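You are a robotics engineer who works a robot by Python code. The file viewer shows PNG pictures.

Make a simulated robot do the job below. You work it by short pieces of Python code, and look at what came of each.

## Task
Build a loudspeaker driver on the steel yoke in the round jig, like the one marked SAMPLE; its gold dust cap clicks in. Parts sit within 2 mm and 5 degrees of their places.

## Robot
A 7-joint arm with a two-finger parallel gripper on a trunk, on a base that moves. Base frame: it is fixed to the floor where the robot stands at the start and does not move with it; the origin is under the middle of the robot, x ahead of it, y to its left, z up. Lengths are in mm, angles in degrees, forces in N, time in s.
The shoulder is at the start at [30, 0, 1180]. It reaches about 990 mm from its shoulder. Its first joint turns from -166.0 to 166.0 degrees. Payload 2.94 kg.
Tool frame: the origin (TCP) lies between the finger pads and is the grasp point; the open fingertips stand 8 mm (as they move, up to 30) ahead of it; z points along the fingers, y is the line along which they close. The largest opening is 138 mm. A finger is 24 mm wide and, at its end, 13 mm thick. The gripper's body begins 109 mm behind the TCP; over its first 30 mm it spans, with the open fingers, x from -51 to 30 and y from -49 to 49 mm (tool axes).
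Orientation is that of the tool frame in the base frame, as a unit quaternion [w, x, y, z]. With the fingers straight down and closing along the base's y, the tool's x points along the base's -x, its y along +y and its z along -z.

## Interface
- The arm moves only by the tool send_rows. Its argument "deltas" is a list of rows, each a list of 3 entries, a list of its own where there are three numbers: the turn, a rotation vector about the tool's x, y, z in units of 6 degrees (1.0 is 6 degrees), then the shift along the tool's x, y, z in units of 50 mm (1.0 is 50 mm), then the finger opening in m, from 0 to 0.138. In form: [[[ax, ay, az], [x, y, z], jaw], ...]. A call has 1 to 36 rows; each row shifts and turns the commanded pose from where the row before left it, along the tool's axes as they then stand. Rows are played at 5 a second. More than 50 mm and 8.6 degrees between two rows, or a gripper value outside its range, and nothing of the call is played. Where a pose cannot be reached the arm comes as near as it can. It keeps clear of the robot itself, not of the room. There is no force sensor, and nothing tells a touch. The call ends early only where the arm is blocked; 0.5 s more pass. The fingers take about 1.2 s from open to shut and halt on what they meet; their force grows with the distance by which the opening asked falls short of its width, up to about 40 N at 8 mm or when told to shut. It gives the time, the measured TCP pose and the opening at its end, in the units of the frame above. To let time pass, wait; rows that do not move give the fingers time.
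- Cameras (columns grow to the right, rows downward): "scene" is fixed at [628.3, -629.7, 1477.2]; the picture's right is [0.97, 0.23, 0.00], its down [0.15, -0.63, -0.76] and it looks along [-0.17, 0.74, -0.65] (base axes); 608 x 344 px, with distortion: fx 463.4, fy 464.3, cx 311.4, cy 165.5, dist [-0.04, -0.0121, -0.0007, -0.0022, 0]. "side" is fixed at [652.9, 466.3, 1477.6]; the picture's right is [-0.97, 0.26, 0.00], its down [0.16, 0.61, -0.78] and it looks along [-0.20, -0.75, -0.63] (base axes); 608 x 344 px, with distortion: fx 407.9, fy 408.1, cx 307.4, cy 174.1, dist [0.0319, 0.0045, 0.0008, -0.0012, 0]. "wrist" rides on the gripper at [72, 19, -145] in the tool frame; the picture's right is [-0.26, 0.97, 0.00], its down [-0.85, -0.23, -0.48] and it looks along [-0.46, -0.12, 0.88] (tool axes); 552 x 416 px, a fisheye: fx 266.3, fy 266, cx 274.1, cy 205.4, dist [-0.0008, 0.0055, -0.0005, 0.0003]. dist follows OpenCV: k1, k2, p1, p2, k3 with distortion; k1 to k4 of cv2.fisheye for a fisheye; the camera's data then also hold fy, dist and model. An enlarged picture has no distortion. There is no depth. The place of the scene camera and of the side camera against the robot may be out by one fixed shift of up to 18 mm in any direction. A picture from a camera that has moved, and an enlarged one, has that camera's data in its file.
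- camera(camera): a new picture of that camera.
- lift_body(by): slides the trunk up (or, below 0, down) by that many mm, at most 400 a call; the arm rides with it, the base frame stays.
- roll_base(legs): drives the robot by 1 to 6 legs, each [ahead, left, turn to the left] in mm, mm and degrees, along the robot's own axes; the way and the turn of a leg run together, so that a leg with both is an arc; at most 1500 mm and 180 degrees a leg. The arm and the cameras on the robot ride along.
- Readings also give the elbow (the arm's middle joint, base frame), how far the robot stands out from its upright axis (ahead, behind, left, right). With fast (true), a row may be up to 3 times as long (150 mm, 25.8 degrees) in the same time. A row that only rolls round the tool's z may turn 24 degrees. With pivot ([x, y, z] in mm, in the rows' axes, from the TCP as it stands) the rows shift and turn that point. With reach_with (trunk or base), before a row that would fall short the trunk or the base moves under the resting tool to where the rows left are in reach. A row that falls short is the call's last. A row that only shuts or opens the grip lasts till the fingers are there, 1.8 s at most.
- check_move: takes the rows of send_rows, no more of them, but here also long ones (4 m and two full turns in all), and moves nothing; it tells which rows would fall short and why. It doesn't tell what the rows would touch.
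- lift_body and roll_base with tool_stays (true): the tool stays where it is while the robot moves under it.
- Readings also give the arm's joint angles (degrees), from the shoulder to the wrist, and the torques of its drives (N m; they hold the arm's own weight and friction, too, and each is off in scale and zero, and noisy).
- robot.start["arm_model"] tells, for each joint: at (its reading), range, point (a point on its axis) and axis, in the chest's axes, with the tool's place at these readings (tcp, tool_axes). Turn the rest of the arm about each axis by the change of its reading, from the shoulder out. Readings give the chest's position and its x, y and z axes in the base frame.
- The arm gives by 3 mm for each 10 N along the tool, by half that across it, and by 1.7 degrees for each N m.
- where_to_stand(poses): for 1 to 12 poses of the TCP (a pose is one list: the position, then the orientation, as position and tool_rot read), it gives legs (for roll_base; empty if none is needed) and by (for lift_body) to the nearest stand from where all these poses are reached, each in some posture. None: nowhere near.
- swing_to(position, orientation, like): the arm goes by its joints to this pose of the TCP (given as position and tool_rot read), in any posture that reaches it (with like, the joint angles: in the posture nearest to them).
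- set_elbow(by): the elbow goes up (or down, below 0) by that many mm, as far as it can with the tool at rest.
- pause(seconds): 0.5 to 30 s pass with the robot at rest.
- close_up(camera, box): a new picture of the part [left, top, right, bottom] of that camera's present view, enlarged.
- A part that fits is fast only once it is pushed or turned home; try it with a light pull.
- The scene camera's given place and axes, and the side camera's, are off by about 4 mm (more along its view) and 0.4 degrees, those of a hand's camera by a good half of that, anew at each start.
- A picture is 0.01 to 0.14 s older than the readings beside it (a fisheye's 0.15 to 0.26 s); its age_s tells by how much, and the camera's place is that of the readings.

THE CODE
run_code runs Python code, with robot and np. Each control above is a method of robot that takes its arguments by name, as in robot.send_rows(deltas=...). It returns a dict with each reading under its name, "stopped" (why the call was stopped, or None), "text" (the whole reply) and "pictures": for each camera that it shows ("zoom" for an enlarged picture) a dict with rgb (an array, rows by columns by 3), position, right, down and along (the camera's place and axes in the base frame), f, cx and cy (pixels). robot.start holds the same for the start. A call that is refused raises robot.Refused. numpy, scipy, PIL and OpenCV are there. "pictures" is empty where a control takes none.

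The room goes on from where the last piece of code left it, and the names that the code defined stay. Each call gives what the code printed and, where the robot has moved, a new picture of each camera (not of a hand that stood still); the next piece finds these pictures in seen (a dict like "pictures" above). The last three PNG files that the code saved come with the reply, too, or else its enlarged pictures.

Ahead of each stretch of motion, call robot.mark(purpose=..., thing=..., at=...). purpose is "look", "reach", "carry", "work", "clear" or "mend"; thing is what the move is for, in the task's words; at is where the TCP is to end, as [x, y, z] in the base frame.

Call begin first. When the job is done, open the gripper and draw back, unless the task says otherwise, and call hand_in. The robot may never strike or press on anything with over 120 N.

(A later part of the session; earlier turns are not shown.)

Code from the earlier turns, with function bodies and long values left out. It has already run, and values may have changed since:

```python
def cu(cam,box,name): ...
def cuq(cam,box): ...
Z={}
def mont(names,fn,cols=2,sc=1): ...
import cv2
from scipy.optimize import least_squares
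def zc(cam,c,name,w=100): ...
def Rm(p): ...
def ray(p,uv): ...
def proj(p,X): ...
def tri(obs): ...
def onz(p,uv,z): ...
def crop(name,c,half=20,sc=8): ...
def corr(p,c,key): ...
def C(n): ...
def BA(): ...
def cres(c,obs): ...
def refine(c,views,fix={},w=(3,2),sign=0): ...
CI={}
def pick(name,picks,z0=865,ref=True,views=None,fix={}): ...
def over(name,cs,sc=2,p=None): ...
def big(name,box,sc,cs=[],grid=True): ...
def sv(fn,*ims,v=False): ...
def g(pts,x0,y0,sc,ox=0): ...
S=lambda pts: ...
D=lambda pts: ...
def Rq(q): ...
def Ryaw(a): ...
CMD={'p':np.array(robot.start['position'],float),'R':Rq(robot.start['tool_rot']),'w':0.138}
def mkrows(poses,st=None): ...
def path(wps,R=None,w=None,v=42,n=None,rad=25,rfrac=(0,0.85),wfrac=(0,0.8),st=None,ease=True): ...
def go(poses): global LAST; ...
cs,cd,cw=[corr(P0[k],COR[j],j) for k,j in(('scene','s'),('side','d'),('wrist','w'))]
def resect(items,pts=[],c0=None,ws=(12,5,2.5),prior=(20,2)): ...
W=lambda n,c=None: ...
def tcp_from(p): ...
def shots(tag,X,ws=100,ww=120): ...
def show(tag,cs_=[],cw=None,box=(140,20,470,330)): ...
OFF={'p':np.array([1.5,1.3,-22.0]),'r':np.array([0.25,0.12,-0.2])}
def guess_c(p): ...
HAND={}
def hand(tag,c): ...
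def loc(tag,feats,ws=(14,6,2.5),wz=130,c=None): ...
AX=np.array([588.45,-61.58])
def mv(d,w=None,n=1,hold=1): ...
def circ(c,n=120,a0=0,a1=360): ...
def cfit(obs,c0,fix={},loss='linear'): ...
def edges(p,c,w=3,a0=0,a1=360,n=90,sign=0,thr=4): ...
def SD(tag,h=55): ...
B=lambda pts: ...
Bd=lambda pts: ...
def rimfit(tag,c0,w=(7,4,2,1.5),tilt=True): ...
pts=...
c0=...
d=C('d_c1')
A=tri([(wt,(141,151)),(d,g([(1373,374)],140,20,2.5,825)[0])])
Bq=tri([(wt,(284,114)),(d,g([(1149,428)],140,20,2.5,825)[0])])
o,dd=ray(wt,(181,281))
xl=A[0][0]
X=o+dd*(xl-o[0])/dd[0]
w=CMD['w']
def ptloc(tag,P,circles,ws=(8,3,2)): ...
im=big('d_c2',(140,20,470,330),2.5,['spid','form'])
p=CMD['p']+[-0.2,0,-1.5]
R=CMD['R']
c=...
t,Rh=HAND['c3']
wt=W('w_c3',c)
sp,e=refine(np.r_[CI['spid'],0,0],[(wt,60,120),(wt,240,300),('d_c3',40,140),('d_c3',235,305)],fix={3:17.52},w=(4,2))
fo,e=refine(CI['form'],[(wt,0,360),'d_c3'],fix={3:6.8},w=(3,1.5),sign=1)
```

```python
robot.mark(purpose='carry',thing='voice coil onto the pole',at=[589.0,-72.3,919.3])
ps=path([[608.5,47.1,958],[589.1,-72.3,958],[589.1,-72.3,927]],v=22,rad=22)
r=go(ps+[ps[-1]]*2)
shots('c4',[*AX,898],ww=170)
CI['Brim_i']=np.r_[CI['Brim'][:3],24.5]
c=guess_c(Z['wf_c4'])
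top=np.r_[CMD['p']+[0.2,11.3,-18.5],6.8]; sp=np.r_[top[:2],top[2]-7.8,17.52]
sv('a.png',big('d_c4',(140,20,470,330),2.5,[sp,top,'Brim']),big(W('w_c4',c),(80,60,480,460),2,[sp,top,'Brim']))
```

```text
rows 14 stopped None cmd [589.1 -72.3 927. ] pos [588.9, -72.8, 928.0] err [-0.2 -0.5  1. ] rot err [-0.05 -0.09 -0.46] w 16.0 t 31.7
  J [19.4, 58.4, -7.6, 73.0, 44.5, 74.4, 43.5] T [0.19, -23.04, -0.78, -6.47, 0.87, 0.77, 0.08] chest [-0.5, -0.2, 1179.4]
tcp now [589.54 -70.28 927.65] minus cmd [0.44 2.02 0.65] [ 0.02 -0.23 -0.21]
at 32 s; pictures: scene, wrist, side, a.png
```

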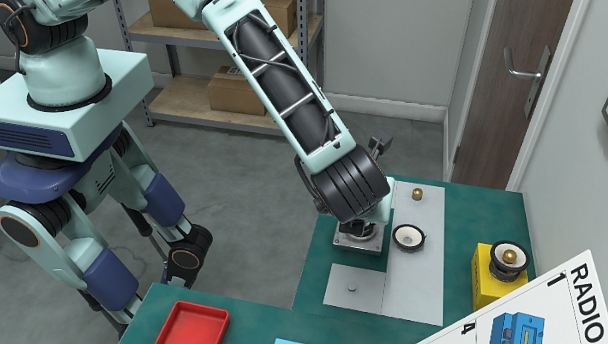

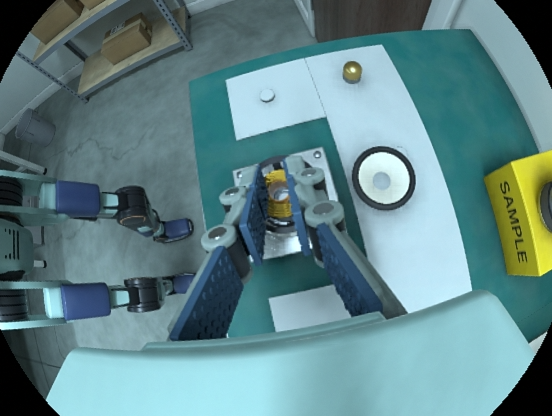

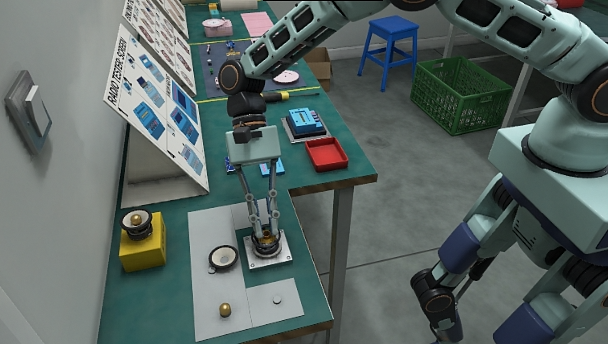

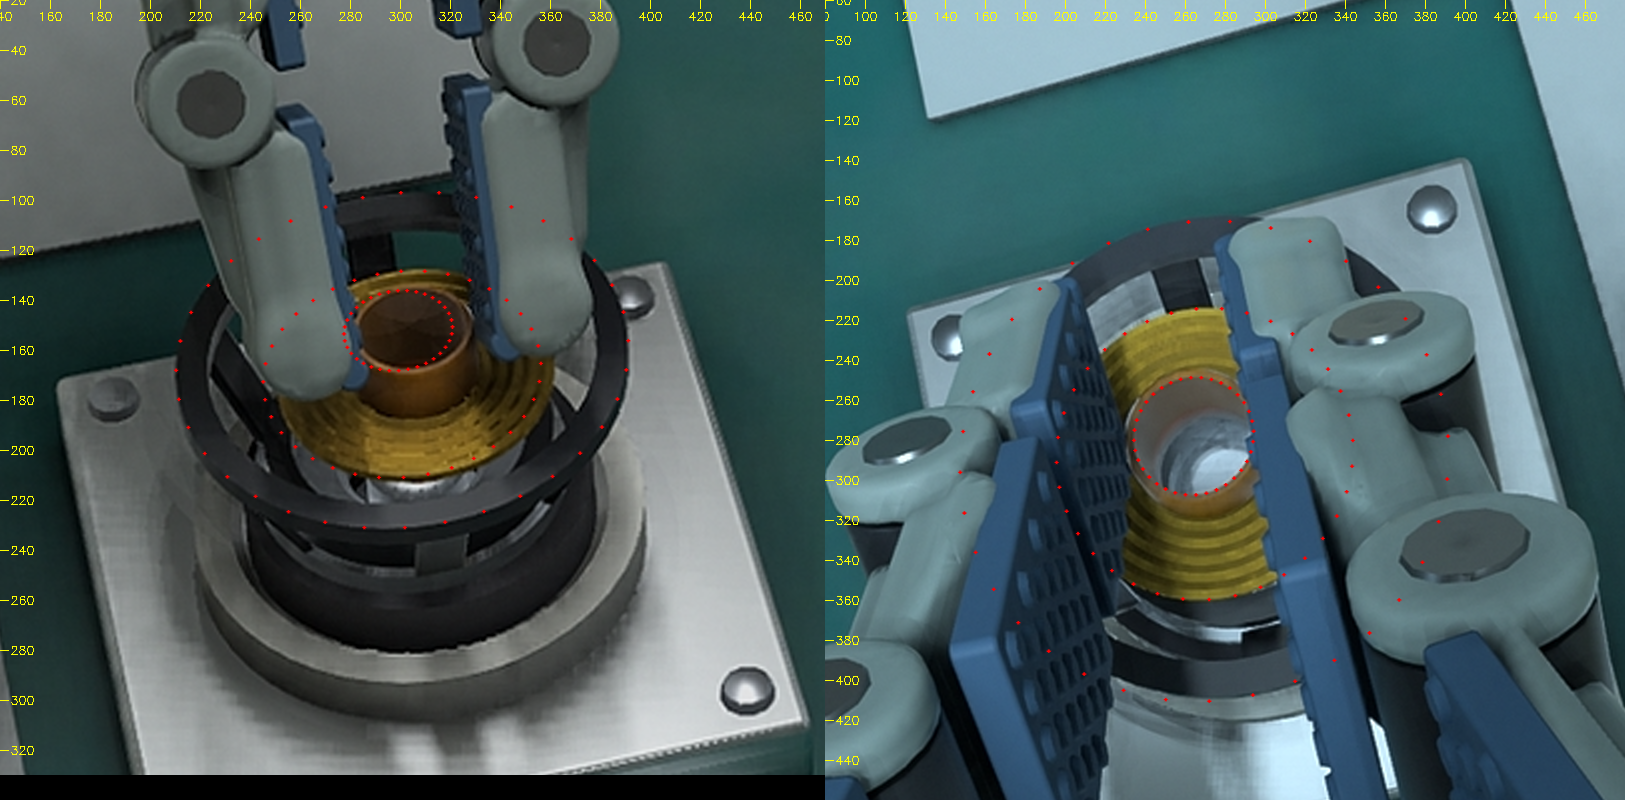

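```python
def coilfit(tag,dz=0):
    zc('wrist',(275,205),'w_%s_z'%tag,110); 
    pf=Z['wf_'+tag]; u=proj(corr(pf,guess_c(pf),'w'),CI['cone_w'][:3])[0]; zc('wrist',u,'w_%s_cone'%tag,120)
    n='w_%s_z'%tag
    c=ptloc(tag,[],[(n,'Brim',72,125),(n,'Brim',235,275),(n,'Brim_i',80,120),('w_%s_cone'%tag,'cone_w'),('w_%s_cone'%tag,'cone_h')],ws=(8,3,2))
    wt=W(n,c); t,Rh=HAND[tag]
    top=np.r_[t+Rh.apply(TOPH),6.8]; print('top by hand',top)
    fo,e=refine(top,[(wt,40,320),('d_'+tag,30,330)],fix={3:6.8},w=(3,2,1.5),sign=1); print('former top',fo,round(e,2),'off pole',fo[:2]-POLE)
    sp,e=refine(np.r_[fo[:2],fo[2]-7.8,17.52],[(wt,65,125),(wt,240,285),('d_'+tag,30,150),('d_'+tag,245,295)],fix={3:17.52,2:fo[2]-7.8},w=(3,2)); print('spider',sp,round(e,2),'off pole',sp[:2]-POLE)
    print('corner',t+Rh.apply([-12,0,0.3]),'hand x',t[0])
    sv('a.png',big('d_'+tag,(190,60,420,290),3.5,[sp,fo,'Brim']),big(wt,(60,30,460,430),2,[sp,fo,'Brim','pole_t']))
    return fo,sp
t,Rh=HAND['c3']; TOPH=Rh.inv().apply(np.array([608.7,58.4,877.1])-t); POLE=np.array([588.52,-61.55])
fo,sp=coilfit('c4')
```

```text
resect [-7.05 -1.45  4.   -0.01 -0.65 -0.1 ] med 0.18
tip60 centre [587.34 -52.46 910.92] minus cmd [ -1.76  19.84 -16.08] rot [-0.22 -0.76 -0.48]
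top by hand [587.29 -60.77 907.8    6.8 ]
former top [587.41 -60.97 908.42   6.8 ] 0.2 off pole [-1.11  0.58]
spider [587.47 -61.02 900.62  17.52] 0.24 off pole [-1.05  0.53]
corner [587.37 -61.49 903.01] hand x 587.3359513071617
at 32 s; pictures: a.png
```

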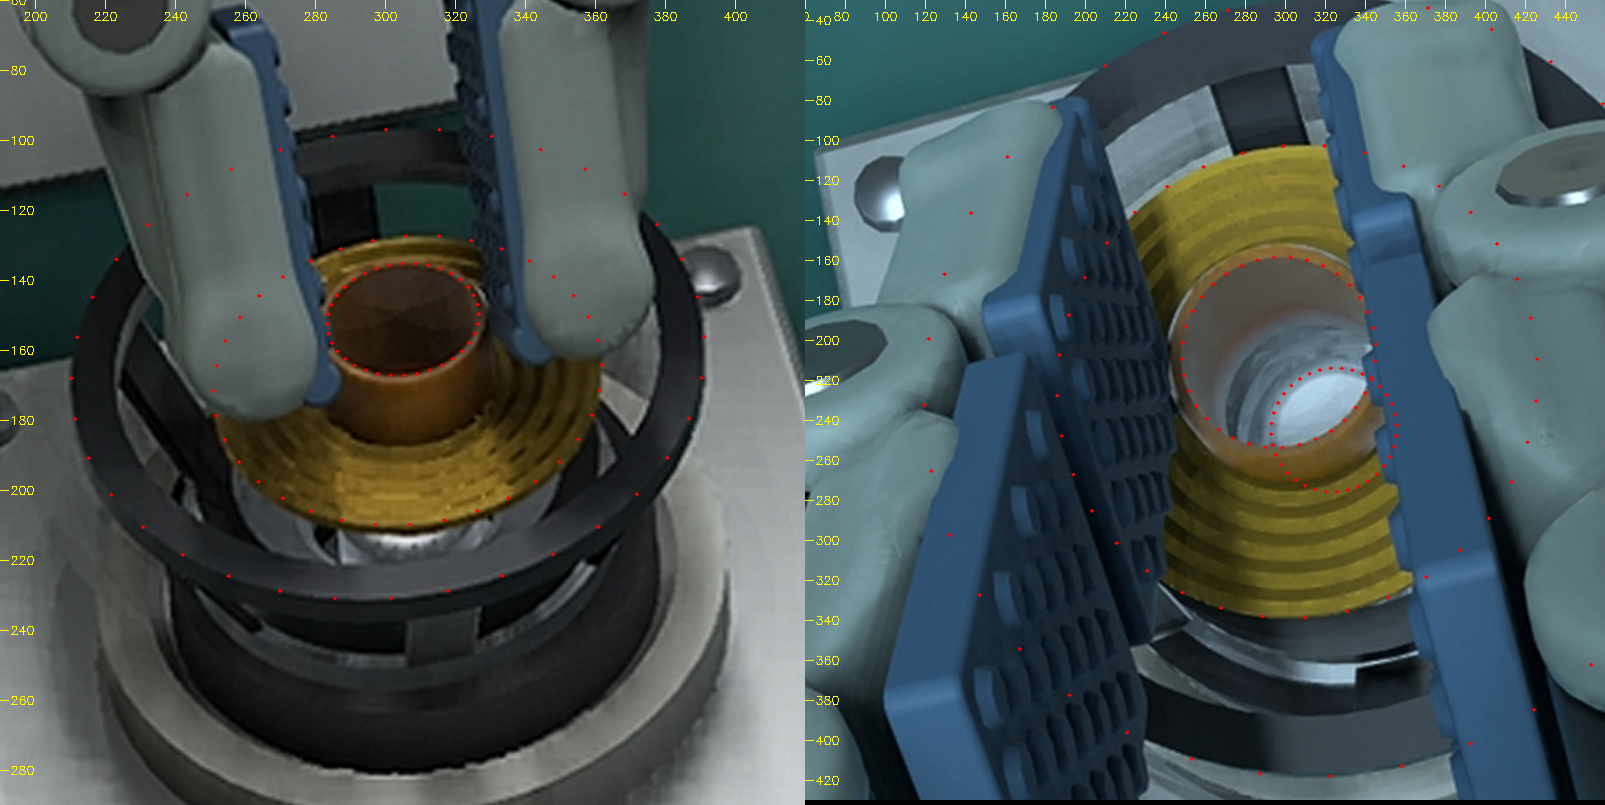

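```python
r=mv([0.5,-0.45,-3.6],n=1,hold=2)
shots('c5',[*AX,898],ww=170)
fo,sp=coilfit('c5')
```

```text
rows 3 stopped None cmd [589.6  -72.75 923.4 ] pos [591.7, -74.3, 923.2] err [ 2.1  -1.55 -0.2 ] rot err [-0.05 -0.09 -0.46] w 16.0 t 32.4
  J [19.5, 59.0, -7.6, 72.4, 44.5, 74.3, 43.4] T [0.8, -22.58, -0.45, -6.41, 0.81, 0.77, 0.03] chest [-0.5, -0.2, 1179.4]
tcp now [592.01 -71.83 923.74] minus cmd [2.41 0.92 0.34] [ 0.03 -0.27 -0.28]
resect [-8.32 -2.2   3.91  0.05 -0.63 -0.02] med 0.19
tip60 centre [588.66 -53.21 907.4 ] minus cmd [ -0.94  19.54 -16.  ] rot [-0.26 -0.79 -0.46]
top by hand [588.62 -61.51 904.29   6.8 ]
former top [588.74 -61.75 905.05   6.8 ] 0.21 off pole [ 0.22 -0.2 ]
spider [588.81 -61.81 897.25  17.52] 0.26 off pole [ 0.29 -0.26]
corner [588.69 -62.25 899.5 ] hand x 588.6574616917729
at 32 s; pictures: scene, wrist, side, a.png
```

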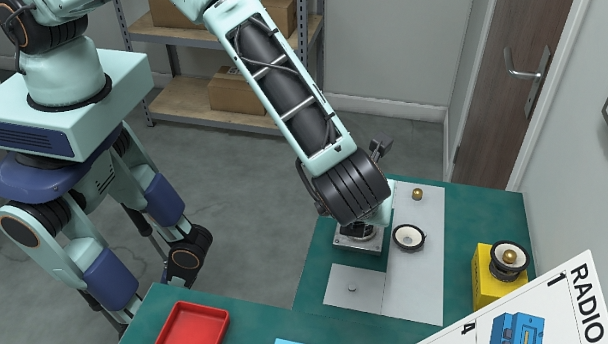

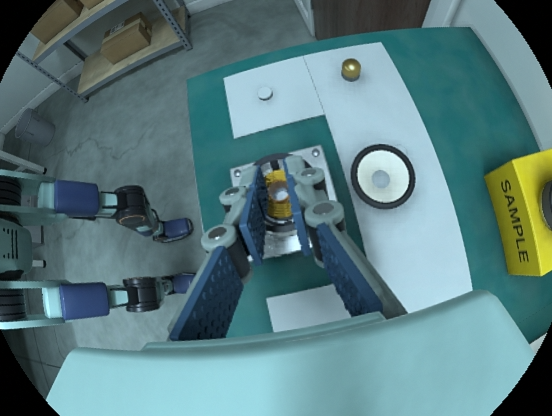

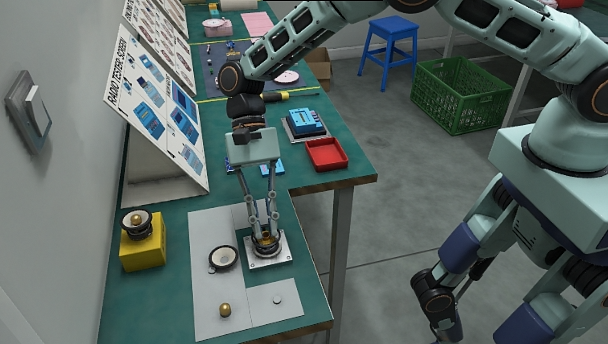

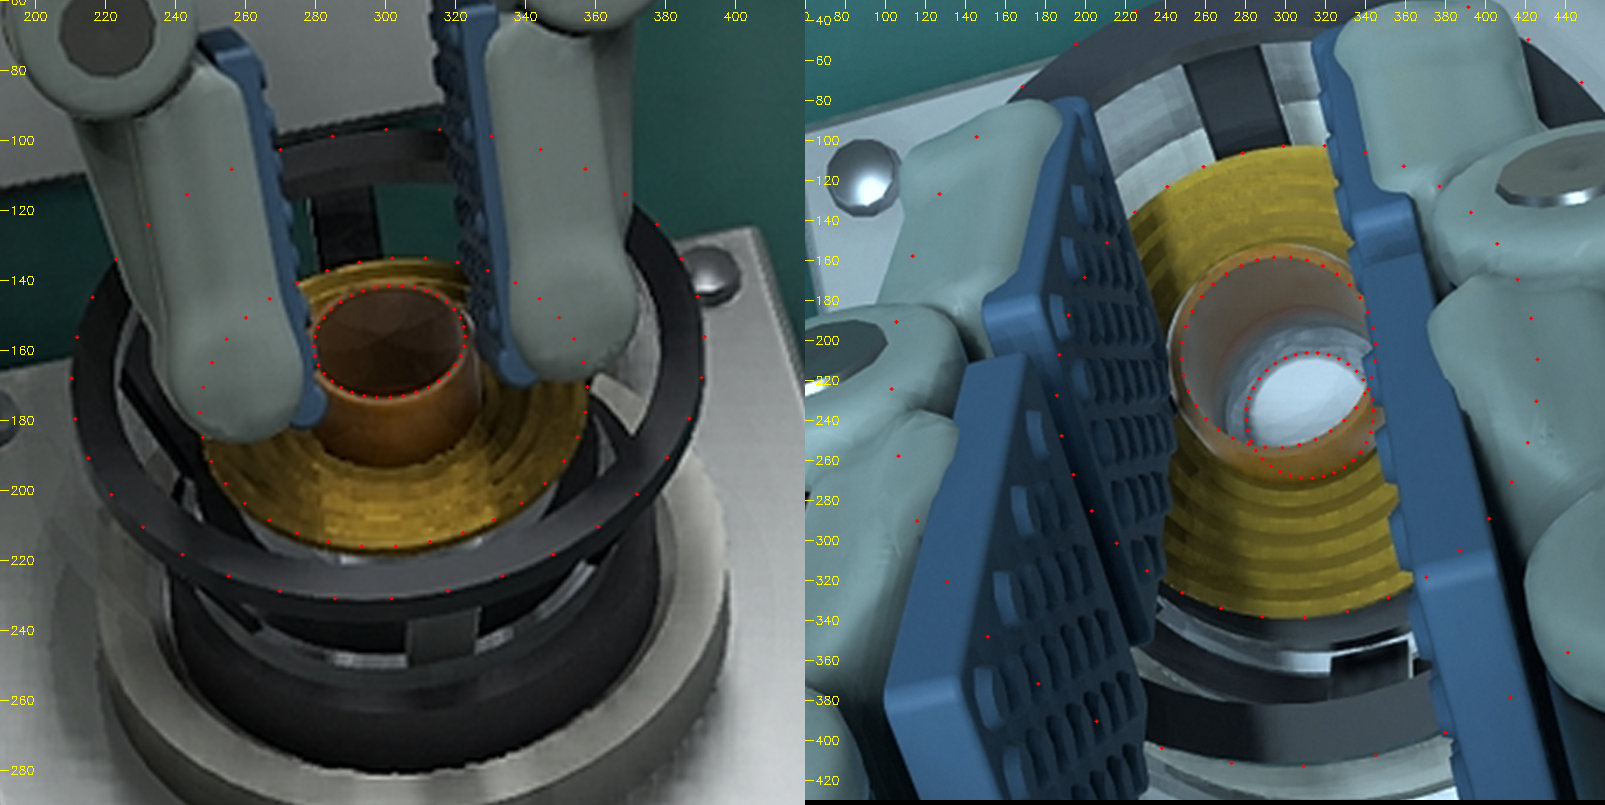

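```python
r=mv([-0.2,0.1,-4.9],n=3,hold=1)
shots('c6',[*AX,896],ww=170)
fo,sp=coilfit('c6')
print('rim',refine(CI['Brim'],[('d_c6',20,160),('d_c6',255,285)],fix={2:902.92,3:28.5},w=(2,1.5)))
```

```text
rows 4 stopped None cmd [589.4  -72.65 918.5 ] pos [589.9, -72.5, 919.4] err [0.5  0.15 0.9 ] rot err [-0.16 -0.14 -0.57] w 16.0 t 33.4
  J [19.5, 59.4, -7.5, 72.5, 44.6, 73.9, 43.2] T [1.08, -21.96, -0.28, -5.99, 0.89, 0.78, 0.03] chest [-0.6, -0.2, 1179.4]
tcp now [591.1  -69.95 919.01] minus cmd [1.7  2.7  0.51] [-0.05 -0.21 -0.23]
resect [-7.23 -0.63  4.52 -0.01 -0.67  0.08] med 0.16
tip60 centre [588.49 -52.78 901.64] minus cmd [ -0.91  19.87 -16.86] rot [-0.27 -0.81 -0.33]
top by hand [588.47 -61.09 898.52   6.8 ]
former top [588.58 -61.27 899.11   6.8 ] 0.21 off pole [0.06 0.28]
spider [588.65 -61.37 891.31  17.52] 0.25 off pole [0.13 0.18]
corner [588.55 -61.82 893.74] hand x 588.490788759502
rim (array([588.94, -61.45, 902.92,  28.5 ]), np.float64(0.08340821703243115))
at 33 s; pictures: scene, wrist, side, a.png
```

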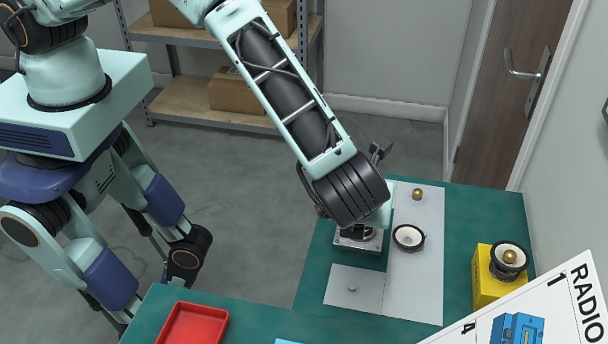

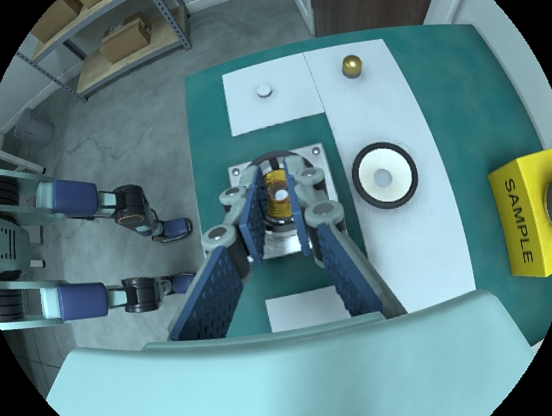

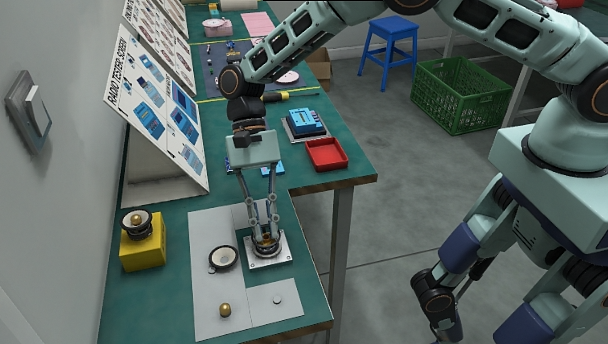

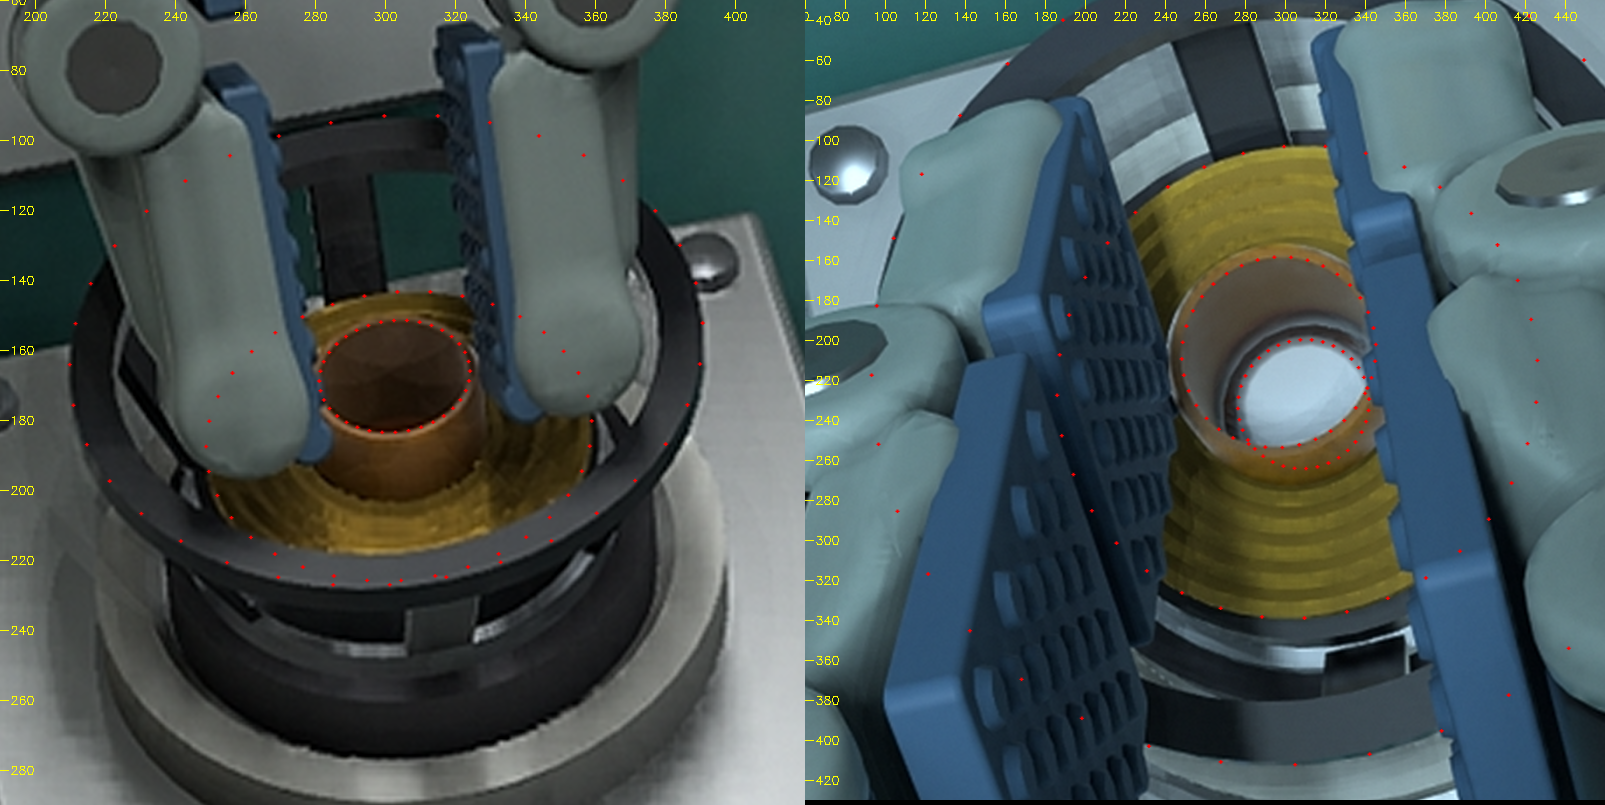

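```python
p=CMD['p'].copy();R=CMD['R']
robot.mark(purpose='clear',thing='voice coil',at=list(map(float,p+[0,0,24])))
r=go([(p,R,0.0177),(p+[0,0,3],R,0.0177),(p+[0,0,8],R,0.0177),(p+[0,0,16],R,0.0177),(p+[0,0,24],R,0.0177)])
shots('c7',[*AX,896],ww=170)
fo,e=refine([588.6,-61.6,897.5,6.8],[('d_c7',0,360)],fix={3:6.8,2:897.5},w=(4,2,1.5),sign=1); print(fo,e)
sp=np.r_[fo[:2],fo[2]-7.8,17.52]
zc('wrist',(280,215),'w_c7_z',110)
sv('a.png',big('d_c7',(190,60,420,290),3.5,[sp,fo,'Brim']),big(W('w_c7_z',guess_c(Z['wf_c7'])),(60,60,460,460),2))
```

```text
rows 5 stopped None cmd [589.4  -72.65 942.5 ] pos [591.2, -72.7, 942.6] err [ 1.8  -0.05  0.1 ] rot err [-0.13 -0.17 -0.49] w 17.8 t 34.8
  J [19.3, 56.8, -7.7, 73.1, 44.1, 75.4, 44.5] T [1.13, -21.99, -0.82, -6.99, 0.74, 0.94, 0.08] chest [-0.6, -0.1, 1179.4]
tcp now [590.19 -70.2  943.16] minus cmd [0.79 2.45 0.66] [-0.07 -0.29 -0.31]
[588.59 -62.07 897.5    6.8 ] 0.21103124312026317
at 35 s; pictures: scene, wrist, side, a.png
```

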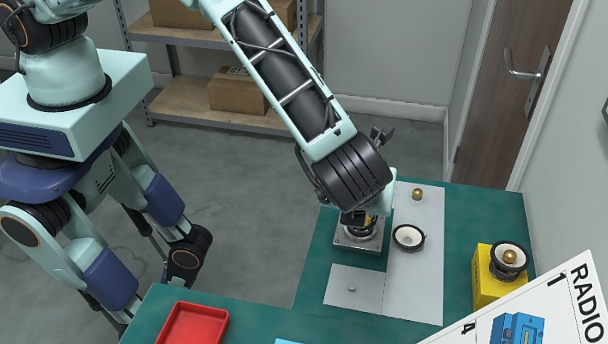

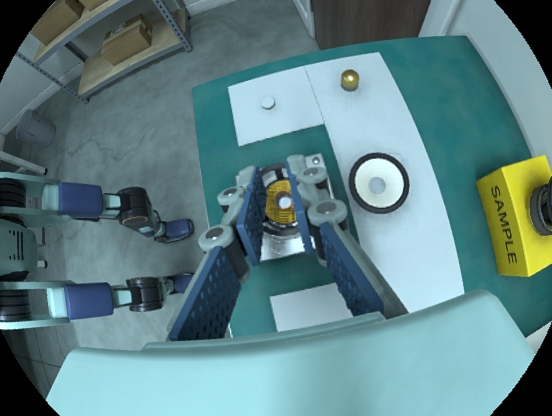

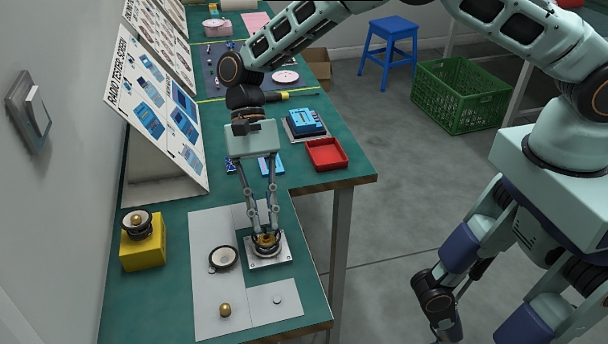

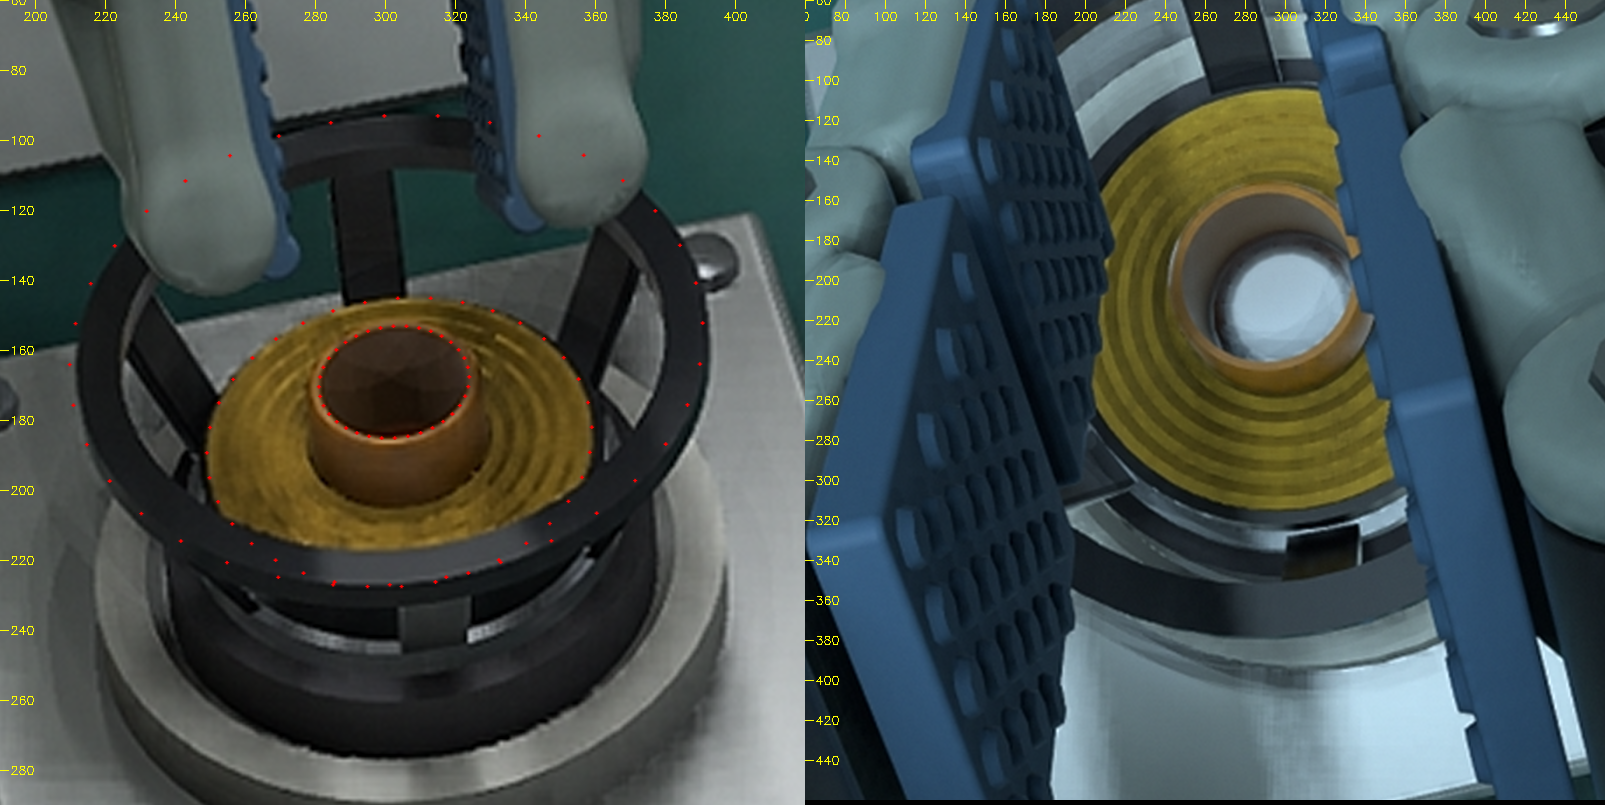

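```python
robot.mark(purpose='reach',thing='cone',at=[673.7,-60.8,888.3])
ps=path([[598,-68,958],[673.2,-60.8,955],[673.2,-60.8,906]],Ryaw(-135),0.065,v=18,rad=28,rfrac=(0,0.7),wfrac=(0.1,0.65))
print(robot.check_move(deltas=mkrows(ps))['text'])
r=go(ps+[ps[-1]]*2)
OFF['p']=np.array([0.5,0.5,-22.3]); OFF['r']=np.zeros(3)
shots('k1',[673.7,-60.8,872],ww=170)
print('cone',refine(CI['cone_w'],[('s_k1',0,180),('d_k1',180,360)],w=(3,2)))
zc('scene',proj(cs,[*AX,895])[0],'s_k1j');zc('side',proj(cd,[*AX,895])[0],'d_k1j')
show('k1',['cone_w','cone_h'],guess_c(Z['wf_k1']))
sv('c.png',big('s_k1j',(190,60,420,290),3.5,['Brim']),big('d_k1j',(190,60,420,290),3.5,['Brim']))
```

```text
every row is in reach
rows 13 stopped None cmd [673.2 -60.8 906. ] pos [675.1, -61.4, 906.1] err [ 1.9 -0.6  0.1] rot err [0.27 0.24 0.03] w 64.2 t 37.5
  J [-9.9, 64.5, -32.4, 60.1, 32.9, 63.8, 113.5] T [0.48, -24.24, -4.25, -6.5, 0.07, -0.02, 0.01] chest [-0.5, -0.2, 1179.9]
tcp now [676.72 -60.5  905.04] minus cmd [ 3.52  0.3  -0.96] [0.23 0.16 0.2 ]
cone (array([673.67, -60.79, 869.  ,  22.76]), np.float64(0.11440312932273568))
at 38 s; pictures: scene, wrist, side, a.png, b.png, c.png
```

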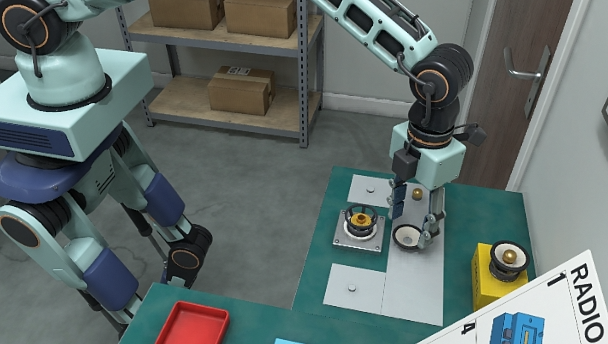

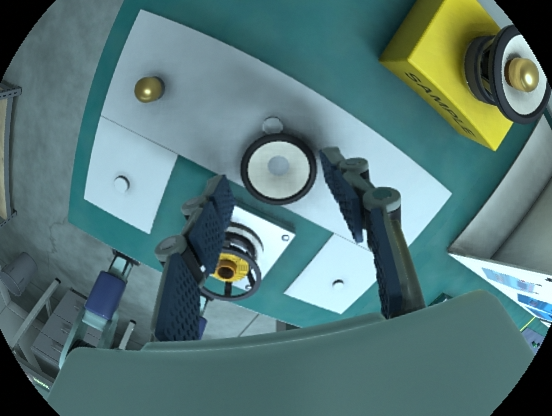

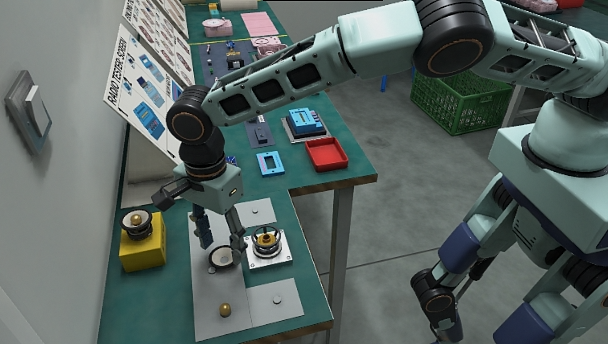

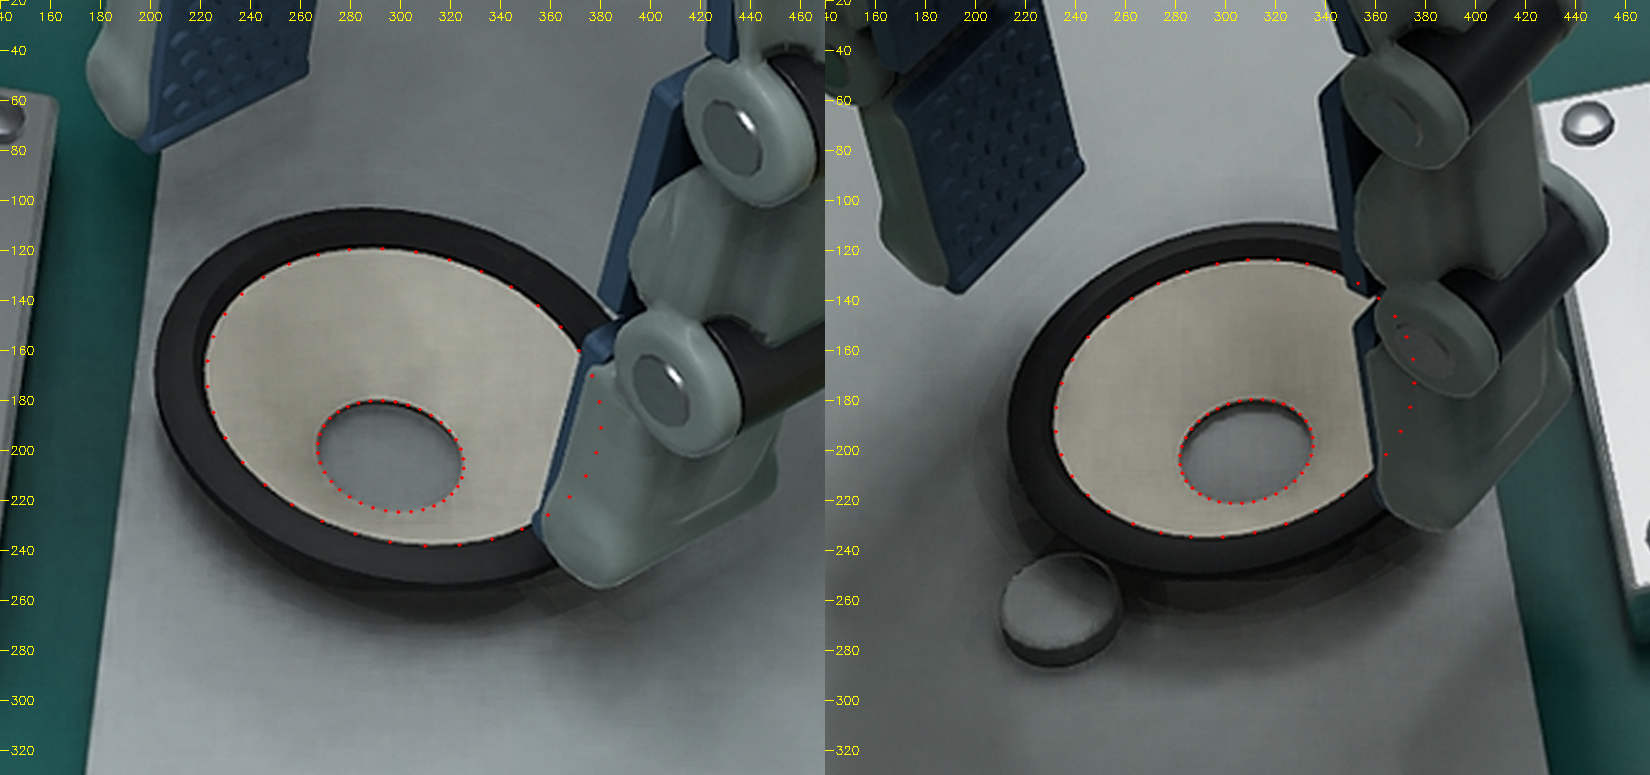

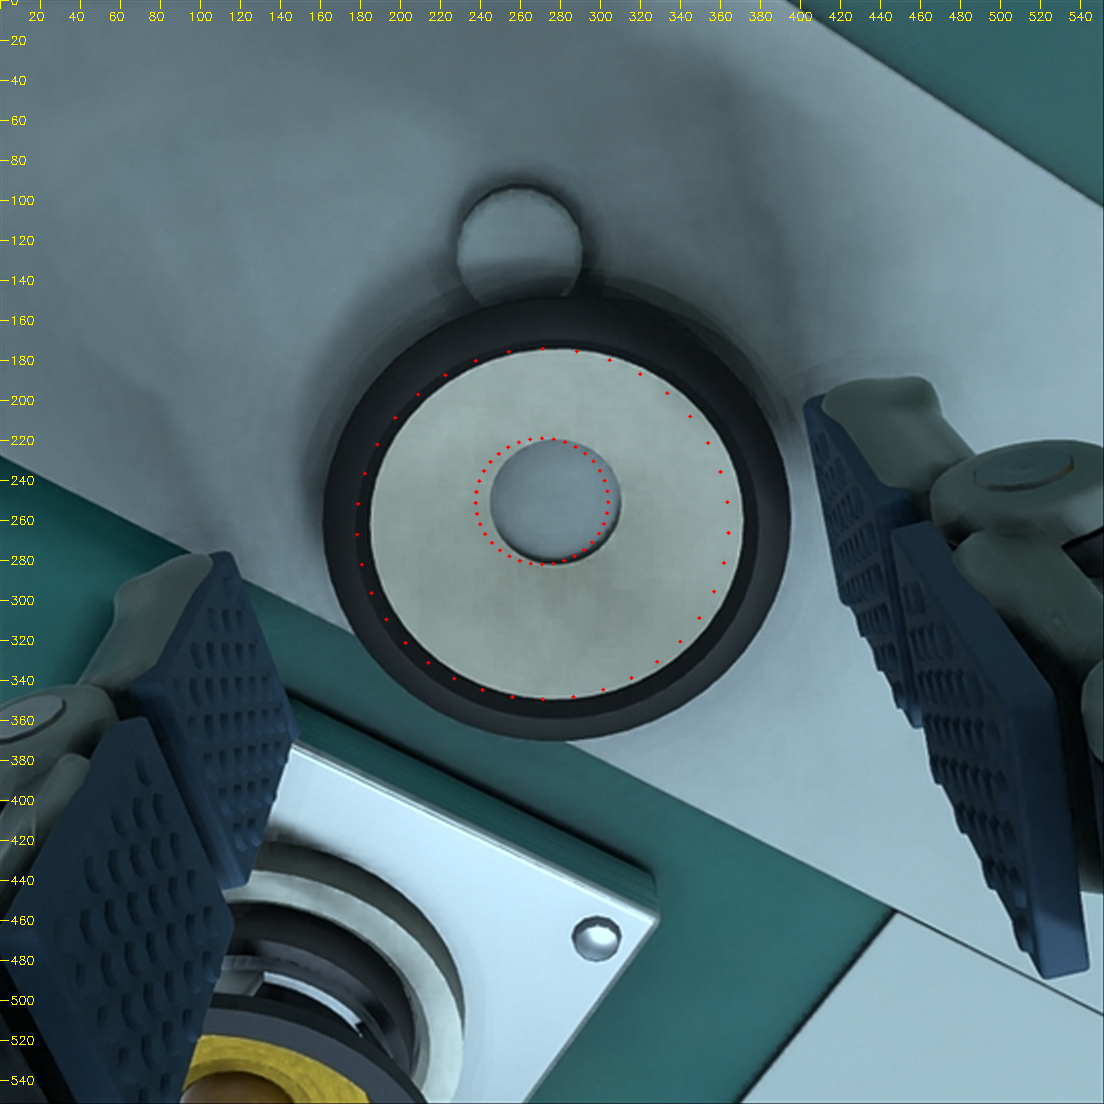

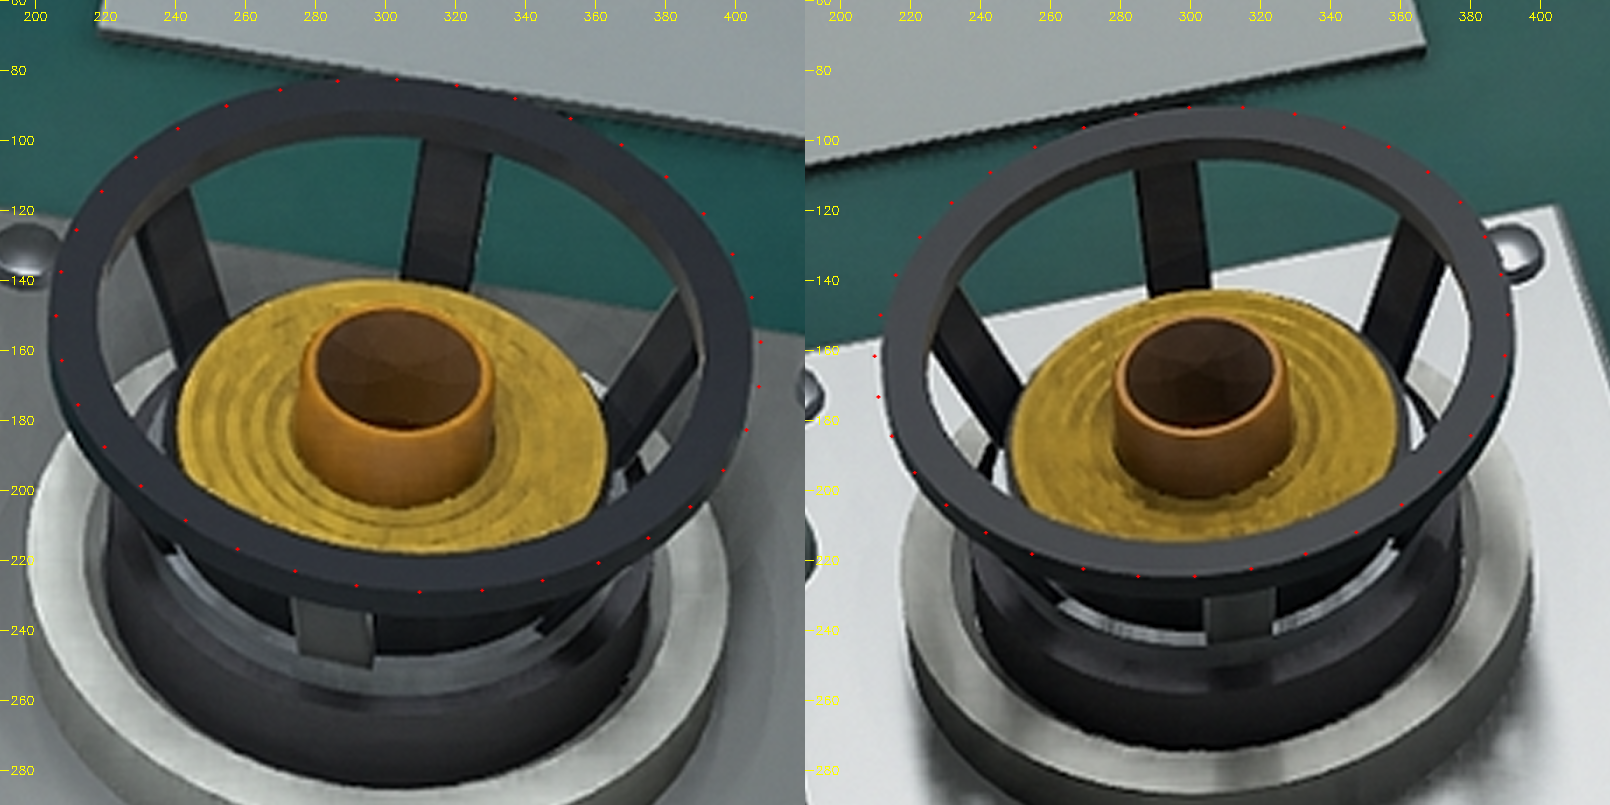

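```python
br=rimfit('k1j',np.r_[588.3,-61.6,902.9,28.5],w=(3,2,1.5)); CI['Brim']=br[:4].copy()
fo,e=refine([588.6,-61.7,897.8,6.8],['s_k1j','d_k1j'],w=(3,2,1.5),sign=1); print('former in',fo,e); CI['F']=fo
sp,e=refine([588.6,-61.7,890,17.52,0,0],[('s_k1j',-10,200),('d_k1j',160,370)],w=(3,2,1.5),sign=-1); print('spider',sp,e)
for n,uv in(('s_k1j',g([(457,145)],190,60,3.5)[0]),('d_k1j',g([(1167,163)],190,60,3.5,805)[0])):
    X=onz(C(n),uv,900.3)-br[:3]; print('spoke',np.degrees(np.arctan2(X[1],X[0])))
zc('wrist',(150,92),'w_k1_cap',100)
c=ptloc('k1',[],[('w_k1','cone_w'),('w_k1','cone_h'),('w_k1','jig_o',-70,10)],ws=(12,5,2))
t,Rh=HAND['k1']; wt=W('w_k1',c)
S_=lambda u,v:g([(u,v)],140,20,2.5)[0]; D_=lambda u,v:g([(u,v)],140,20,2.5,825)[0]
T1=[tri([(wt,(115,276)),(C('s_k1'),S_(309,72))]),tri([(wt,(149,369)),(C('s_k1'),S_(153,153))]),tri([(wt,(402,200)),(C('d_k1'),D_(962,293))])]
for X,e in T1: print(X,e,Rh.inv().apply(X-t))
print('d corner',onz(C('d_k1'),D_(1085,171),T1[2][0][2]))
sv('a.png',big('s_k1j',(190,60,420,290),3.5,['Brim',fo,sp]),big('d_k1j',(190,60,420,290),3.5,['Brim',fo,sp]))
sv('b.png',big(wt,(0,0,552,552),1.6,['cone_w','cone_h','jig_o','cone_o']))
```

```text
rim flat [588.35 -61.71 902.98  28.5 ] 0.16 tilt fit [588.32 -61.75 902.92  28.5    0.04  -0.05] 0.11 off magnet [ 0.07 -0.35]
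former in [588.55 -61.7  897.95   6.76] 0.13740376491579043
spider [588.56 -62.   890.15  17.53   1.04   0.09] 0.10873628312078402
spoke 86.47618332421325
spoke -93.17868687904303
resect [-5.63  4.31  3.36 -0.09 -0.13 -0.06] med 0.13
tip60 centre [672.99 -58.78 883.99] minus cmd [ -0.21   2.02 -22.01] rot [0.1  0.08 0.12]
[658.5 -27.2 884.7] [0.1, 0.1] [ 12.15 -32.56  -0.64]
[641.5 -44.2 884.9] [0.3, 0.3] [-11.89 -32.61  -0.84]
[704.7 -73.1 884.4] [0.1, 0.1] [12.22 32.57 -0.48]
d corner [687.91 -89.61 884.4 ]
at 38 s; pictures: a.png, b.png
```

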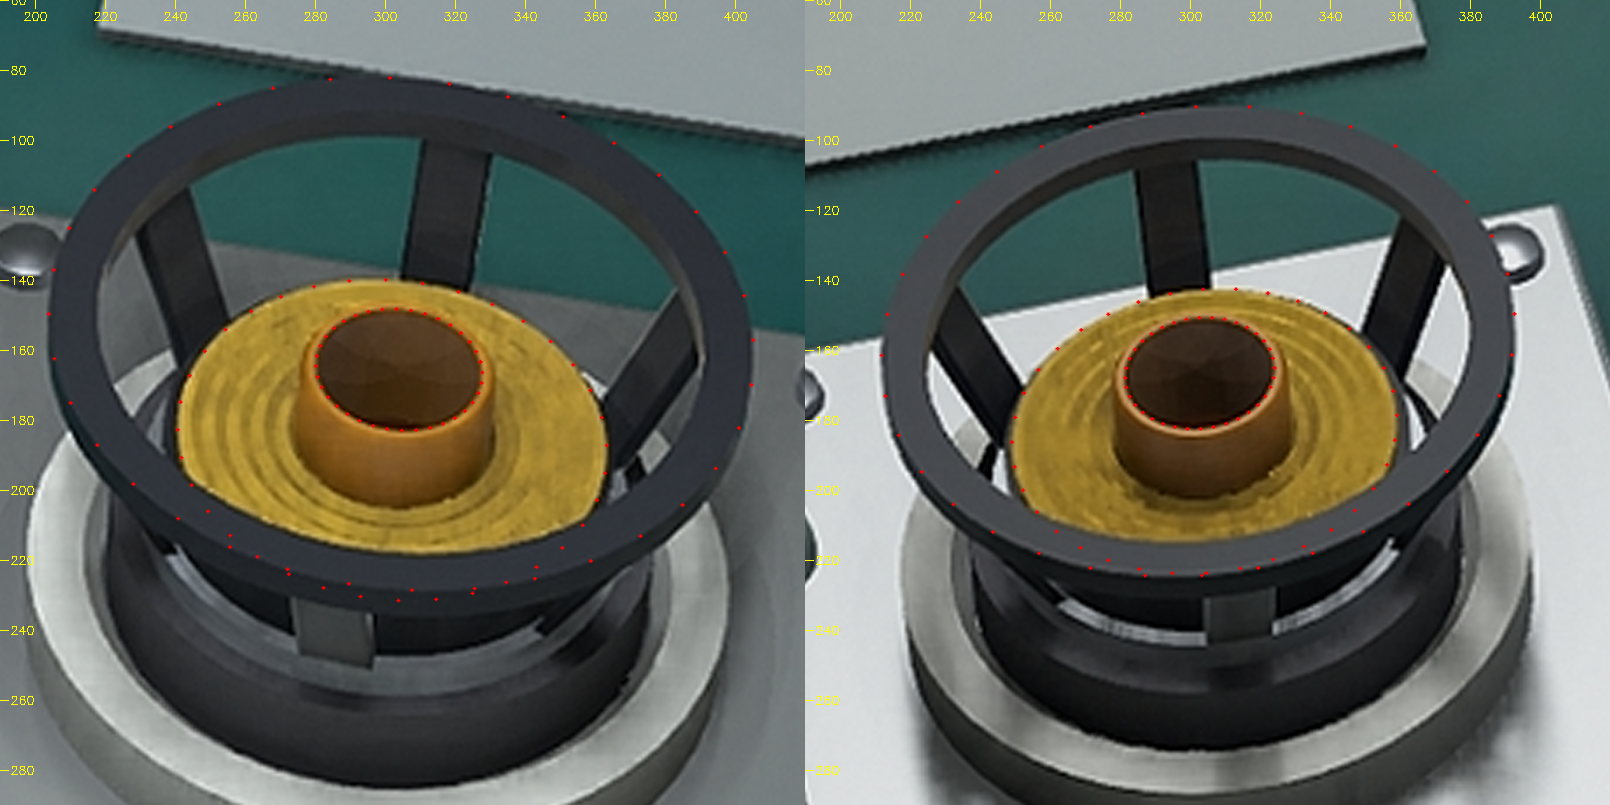

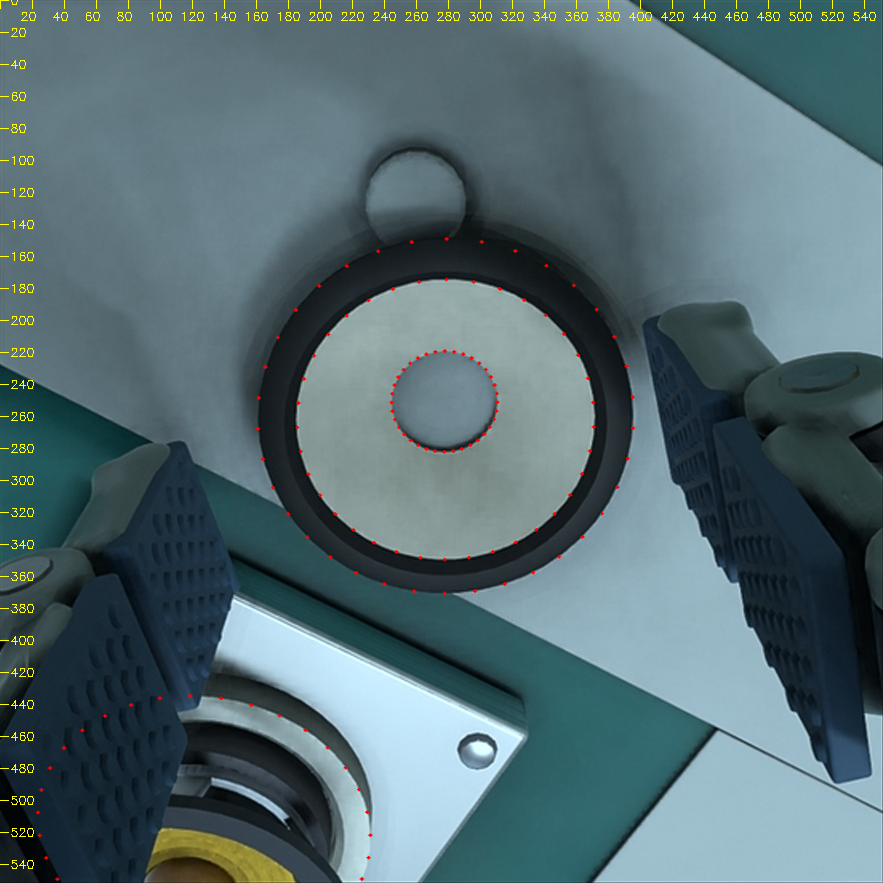

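```python
p=CMD['p']+[0.4,-1.5,0];R=CMD['R'];w=CMD['w']
r=go([(p+[0,0,-6],R,w),(p+[0,0,-13],R,w),(p+[0,0,-17.5],R,w),(p+[0,0,-17.5],R,w),(p+[0,0,-17.5],R,w)])
shots('k2',[673.7,-60.8,868],ww=170)
c=ptloc('k2',[],[('w_k2','cone_w'),('w_k2','cone_h'),('w_k2','jig_o',-70,0)],ws=(10,5,2))
show('k2',['cone_w','cone_o'],c)
```

```text
rows 5 stopped None cmd [673.6 -62.3 888.5] pos [674.2, -62.4, 889.0] err [ 0.6 -0.1  0.5] rot err [0.42 0.18 0.03] w 64.2 t 38.6
  J [-9.5, 65.9, -31.8, 60.2, 33.3, 62.2, 113.1] T [0.56, -23.47, -4.01, -6.55, 0.02, -0.08, 0.09] chest [-0.5, -0.2, 1179.9]
tcp now [675.39 -60.93 888.09] minus cmd [ 1.79  1.37 -0.41] [0.28 0.15 0.26]
resect [-3.92  3.86  3.77 -0.04 -0.11 -0.11] med 0.12
tip60 centre [672.53 -60.6  866.52] minus cmd [ -1.07   1.7  -21.98] rot [0.13 0.11 0.14]
at 39 s; pictures: scene, wrist, side, a.png, b.png
```

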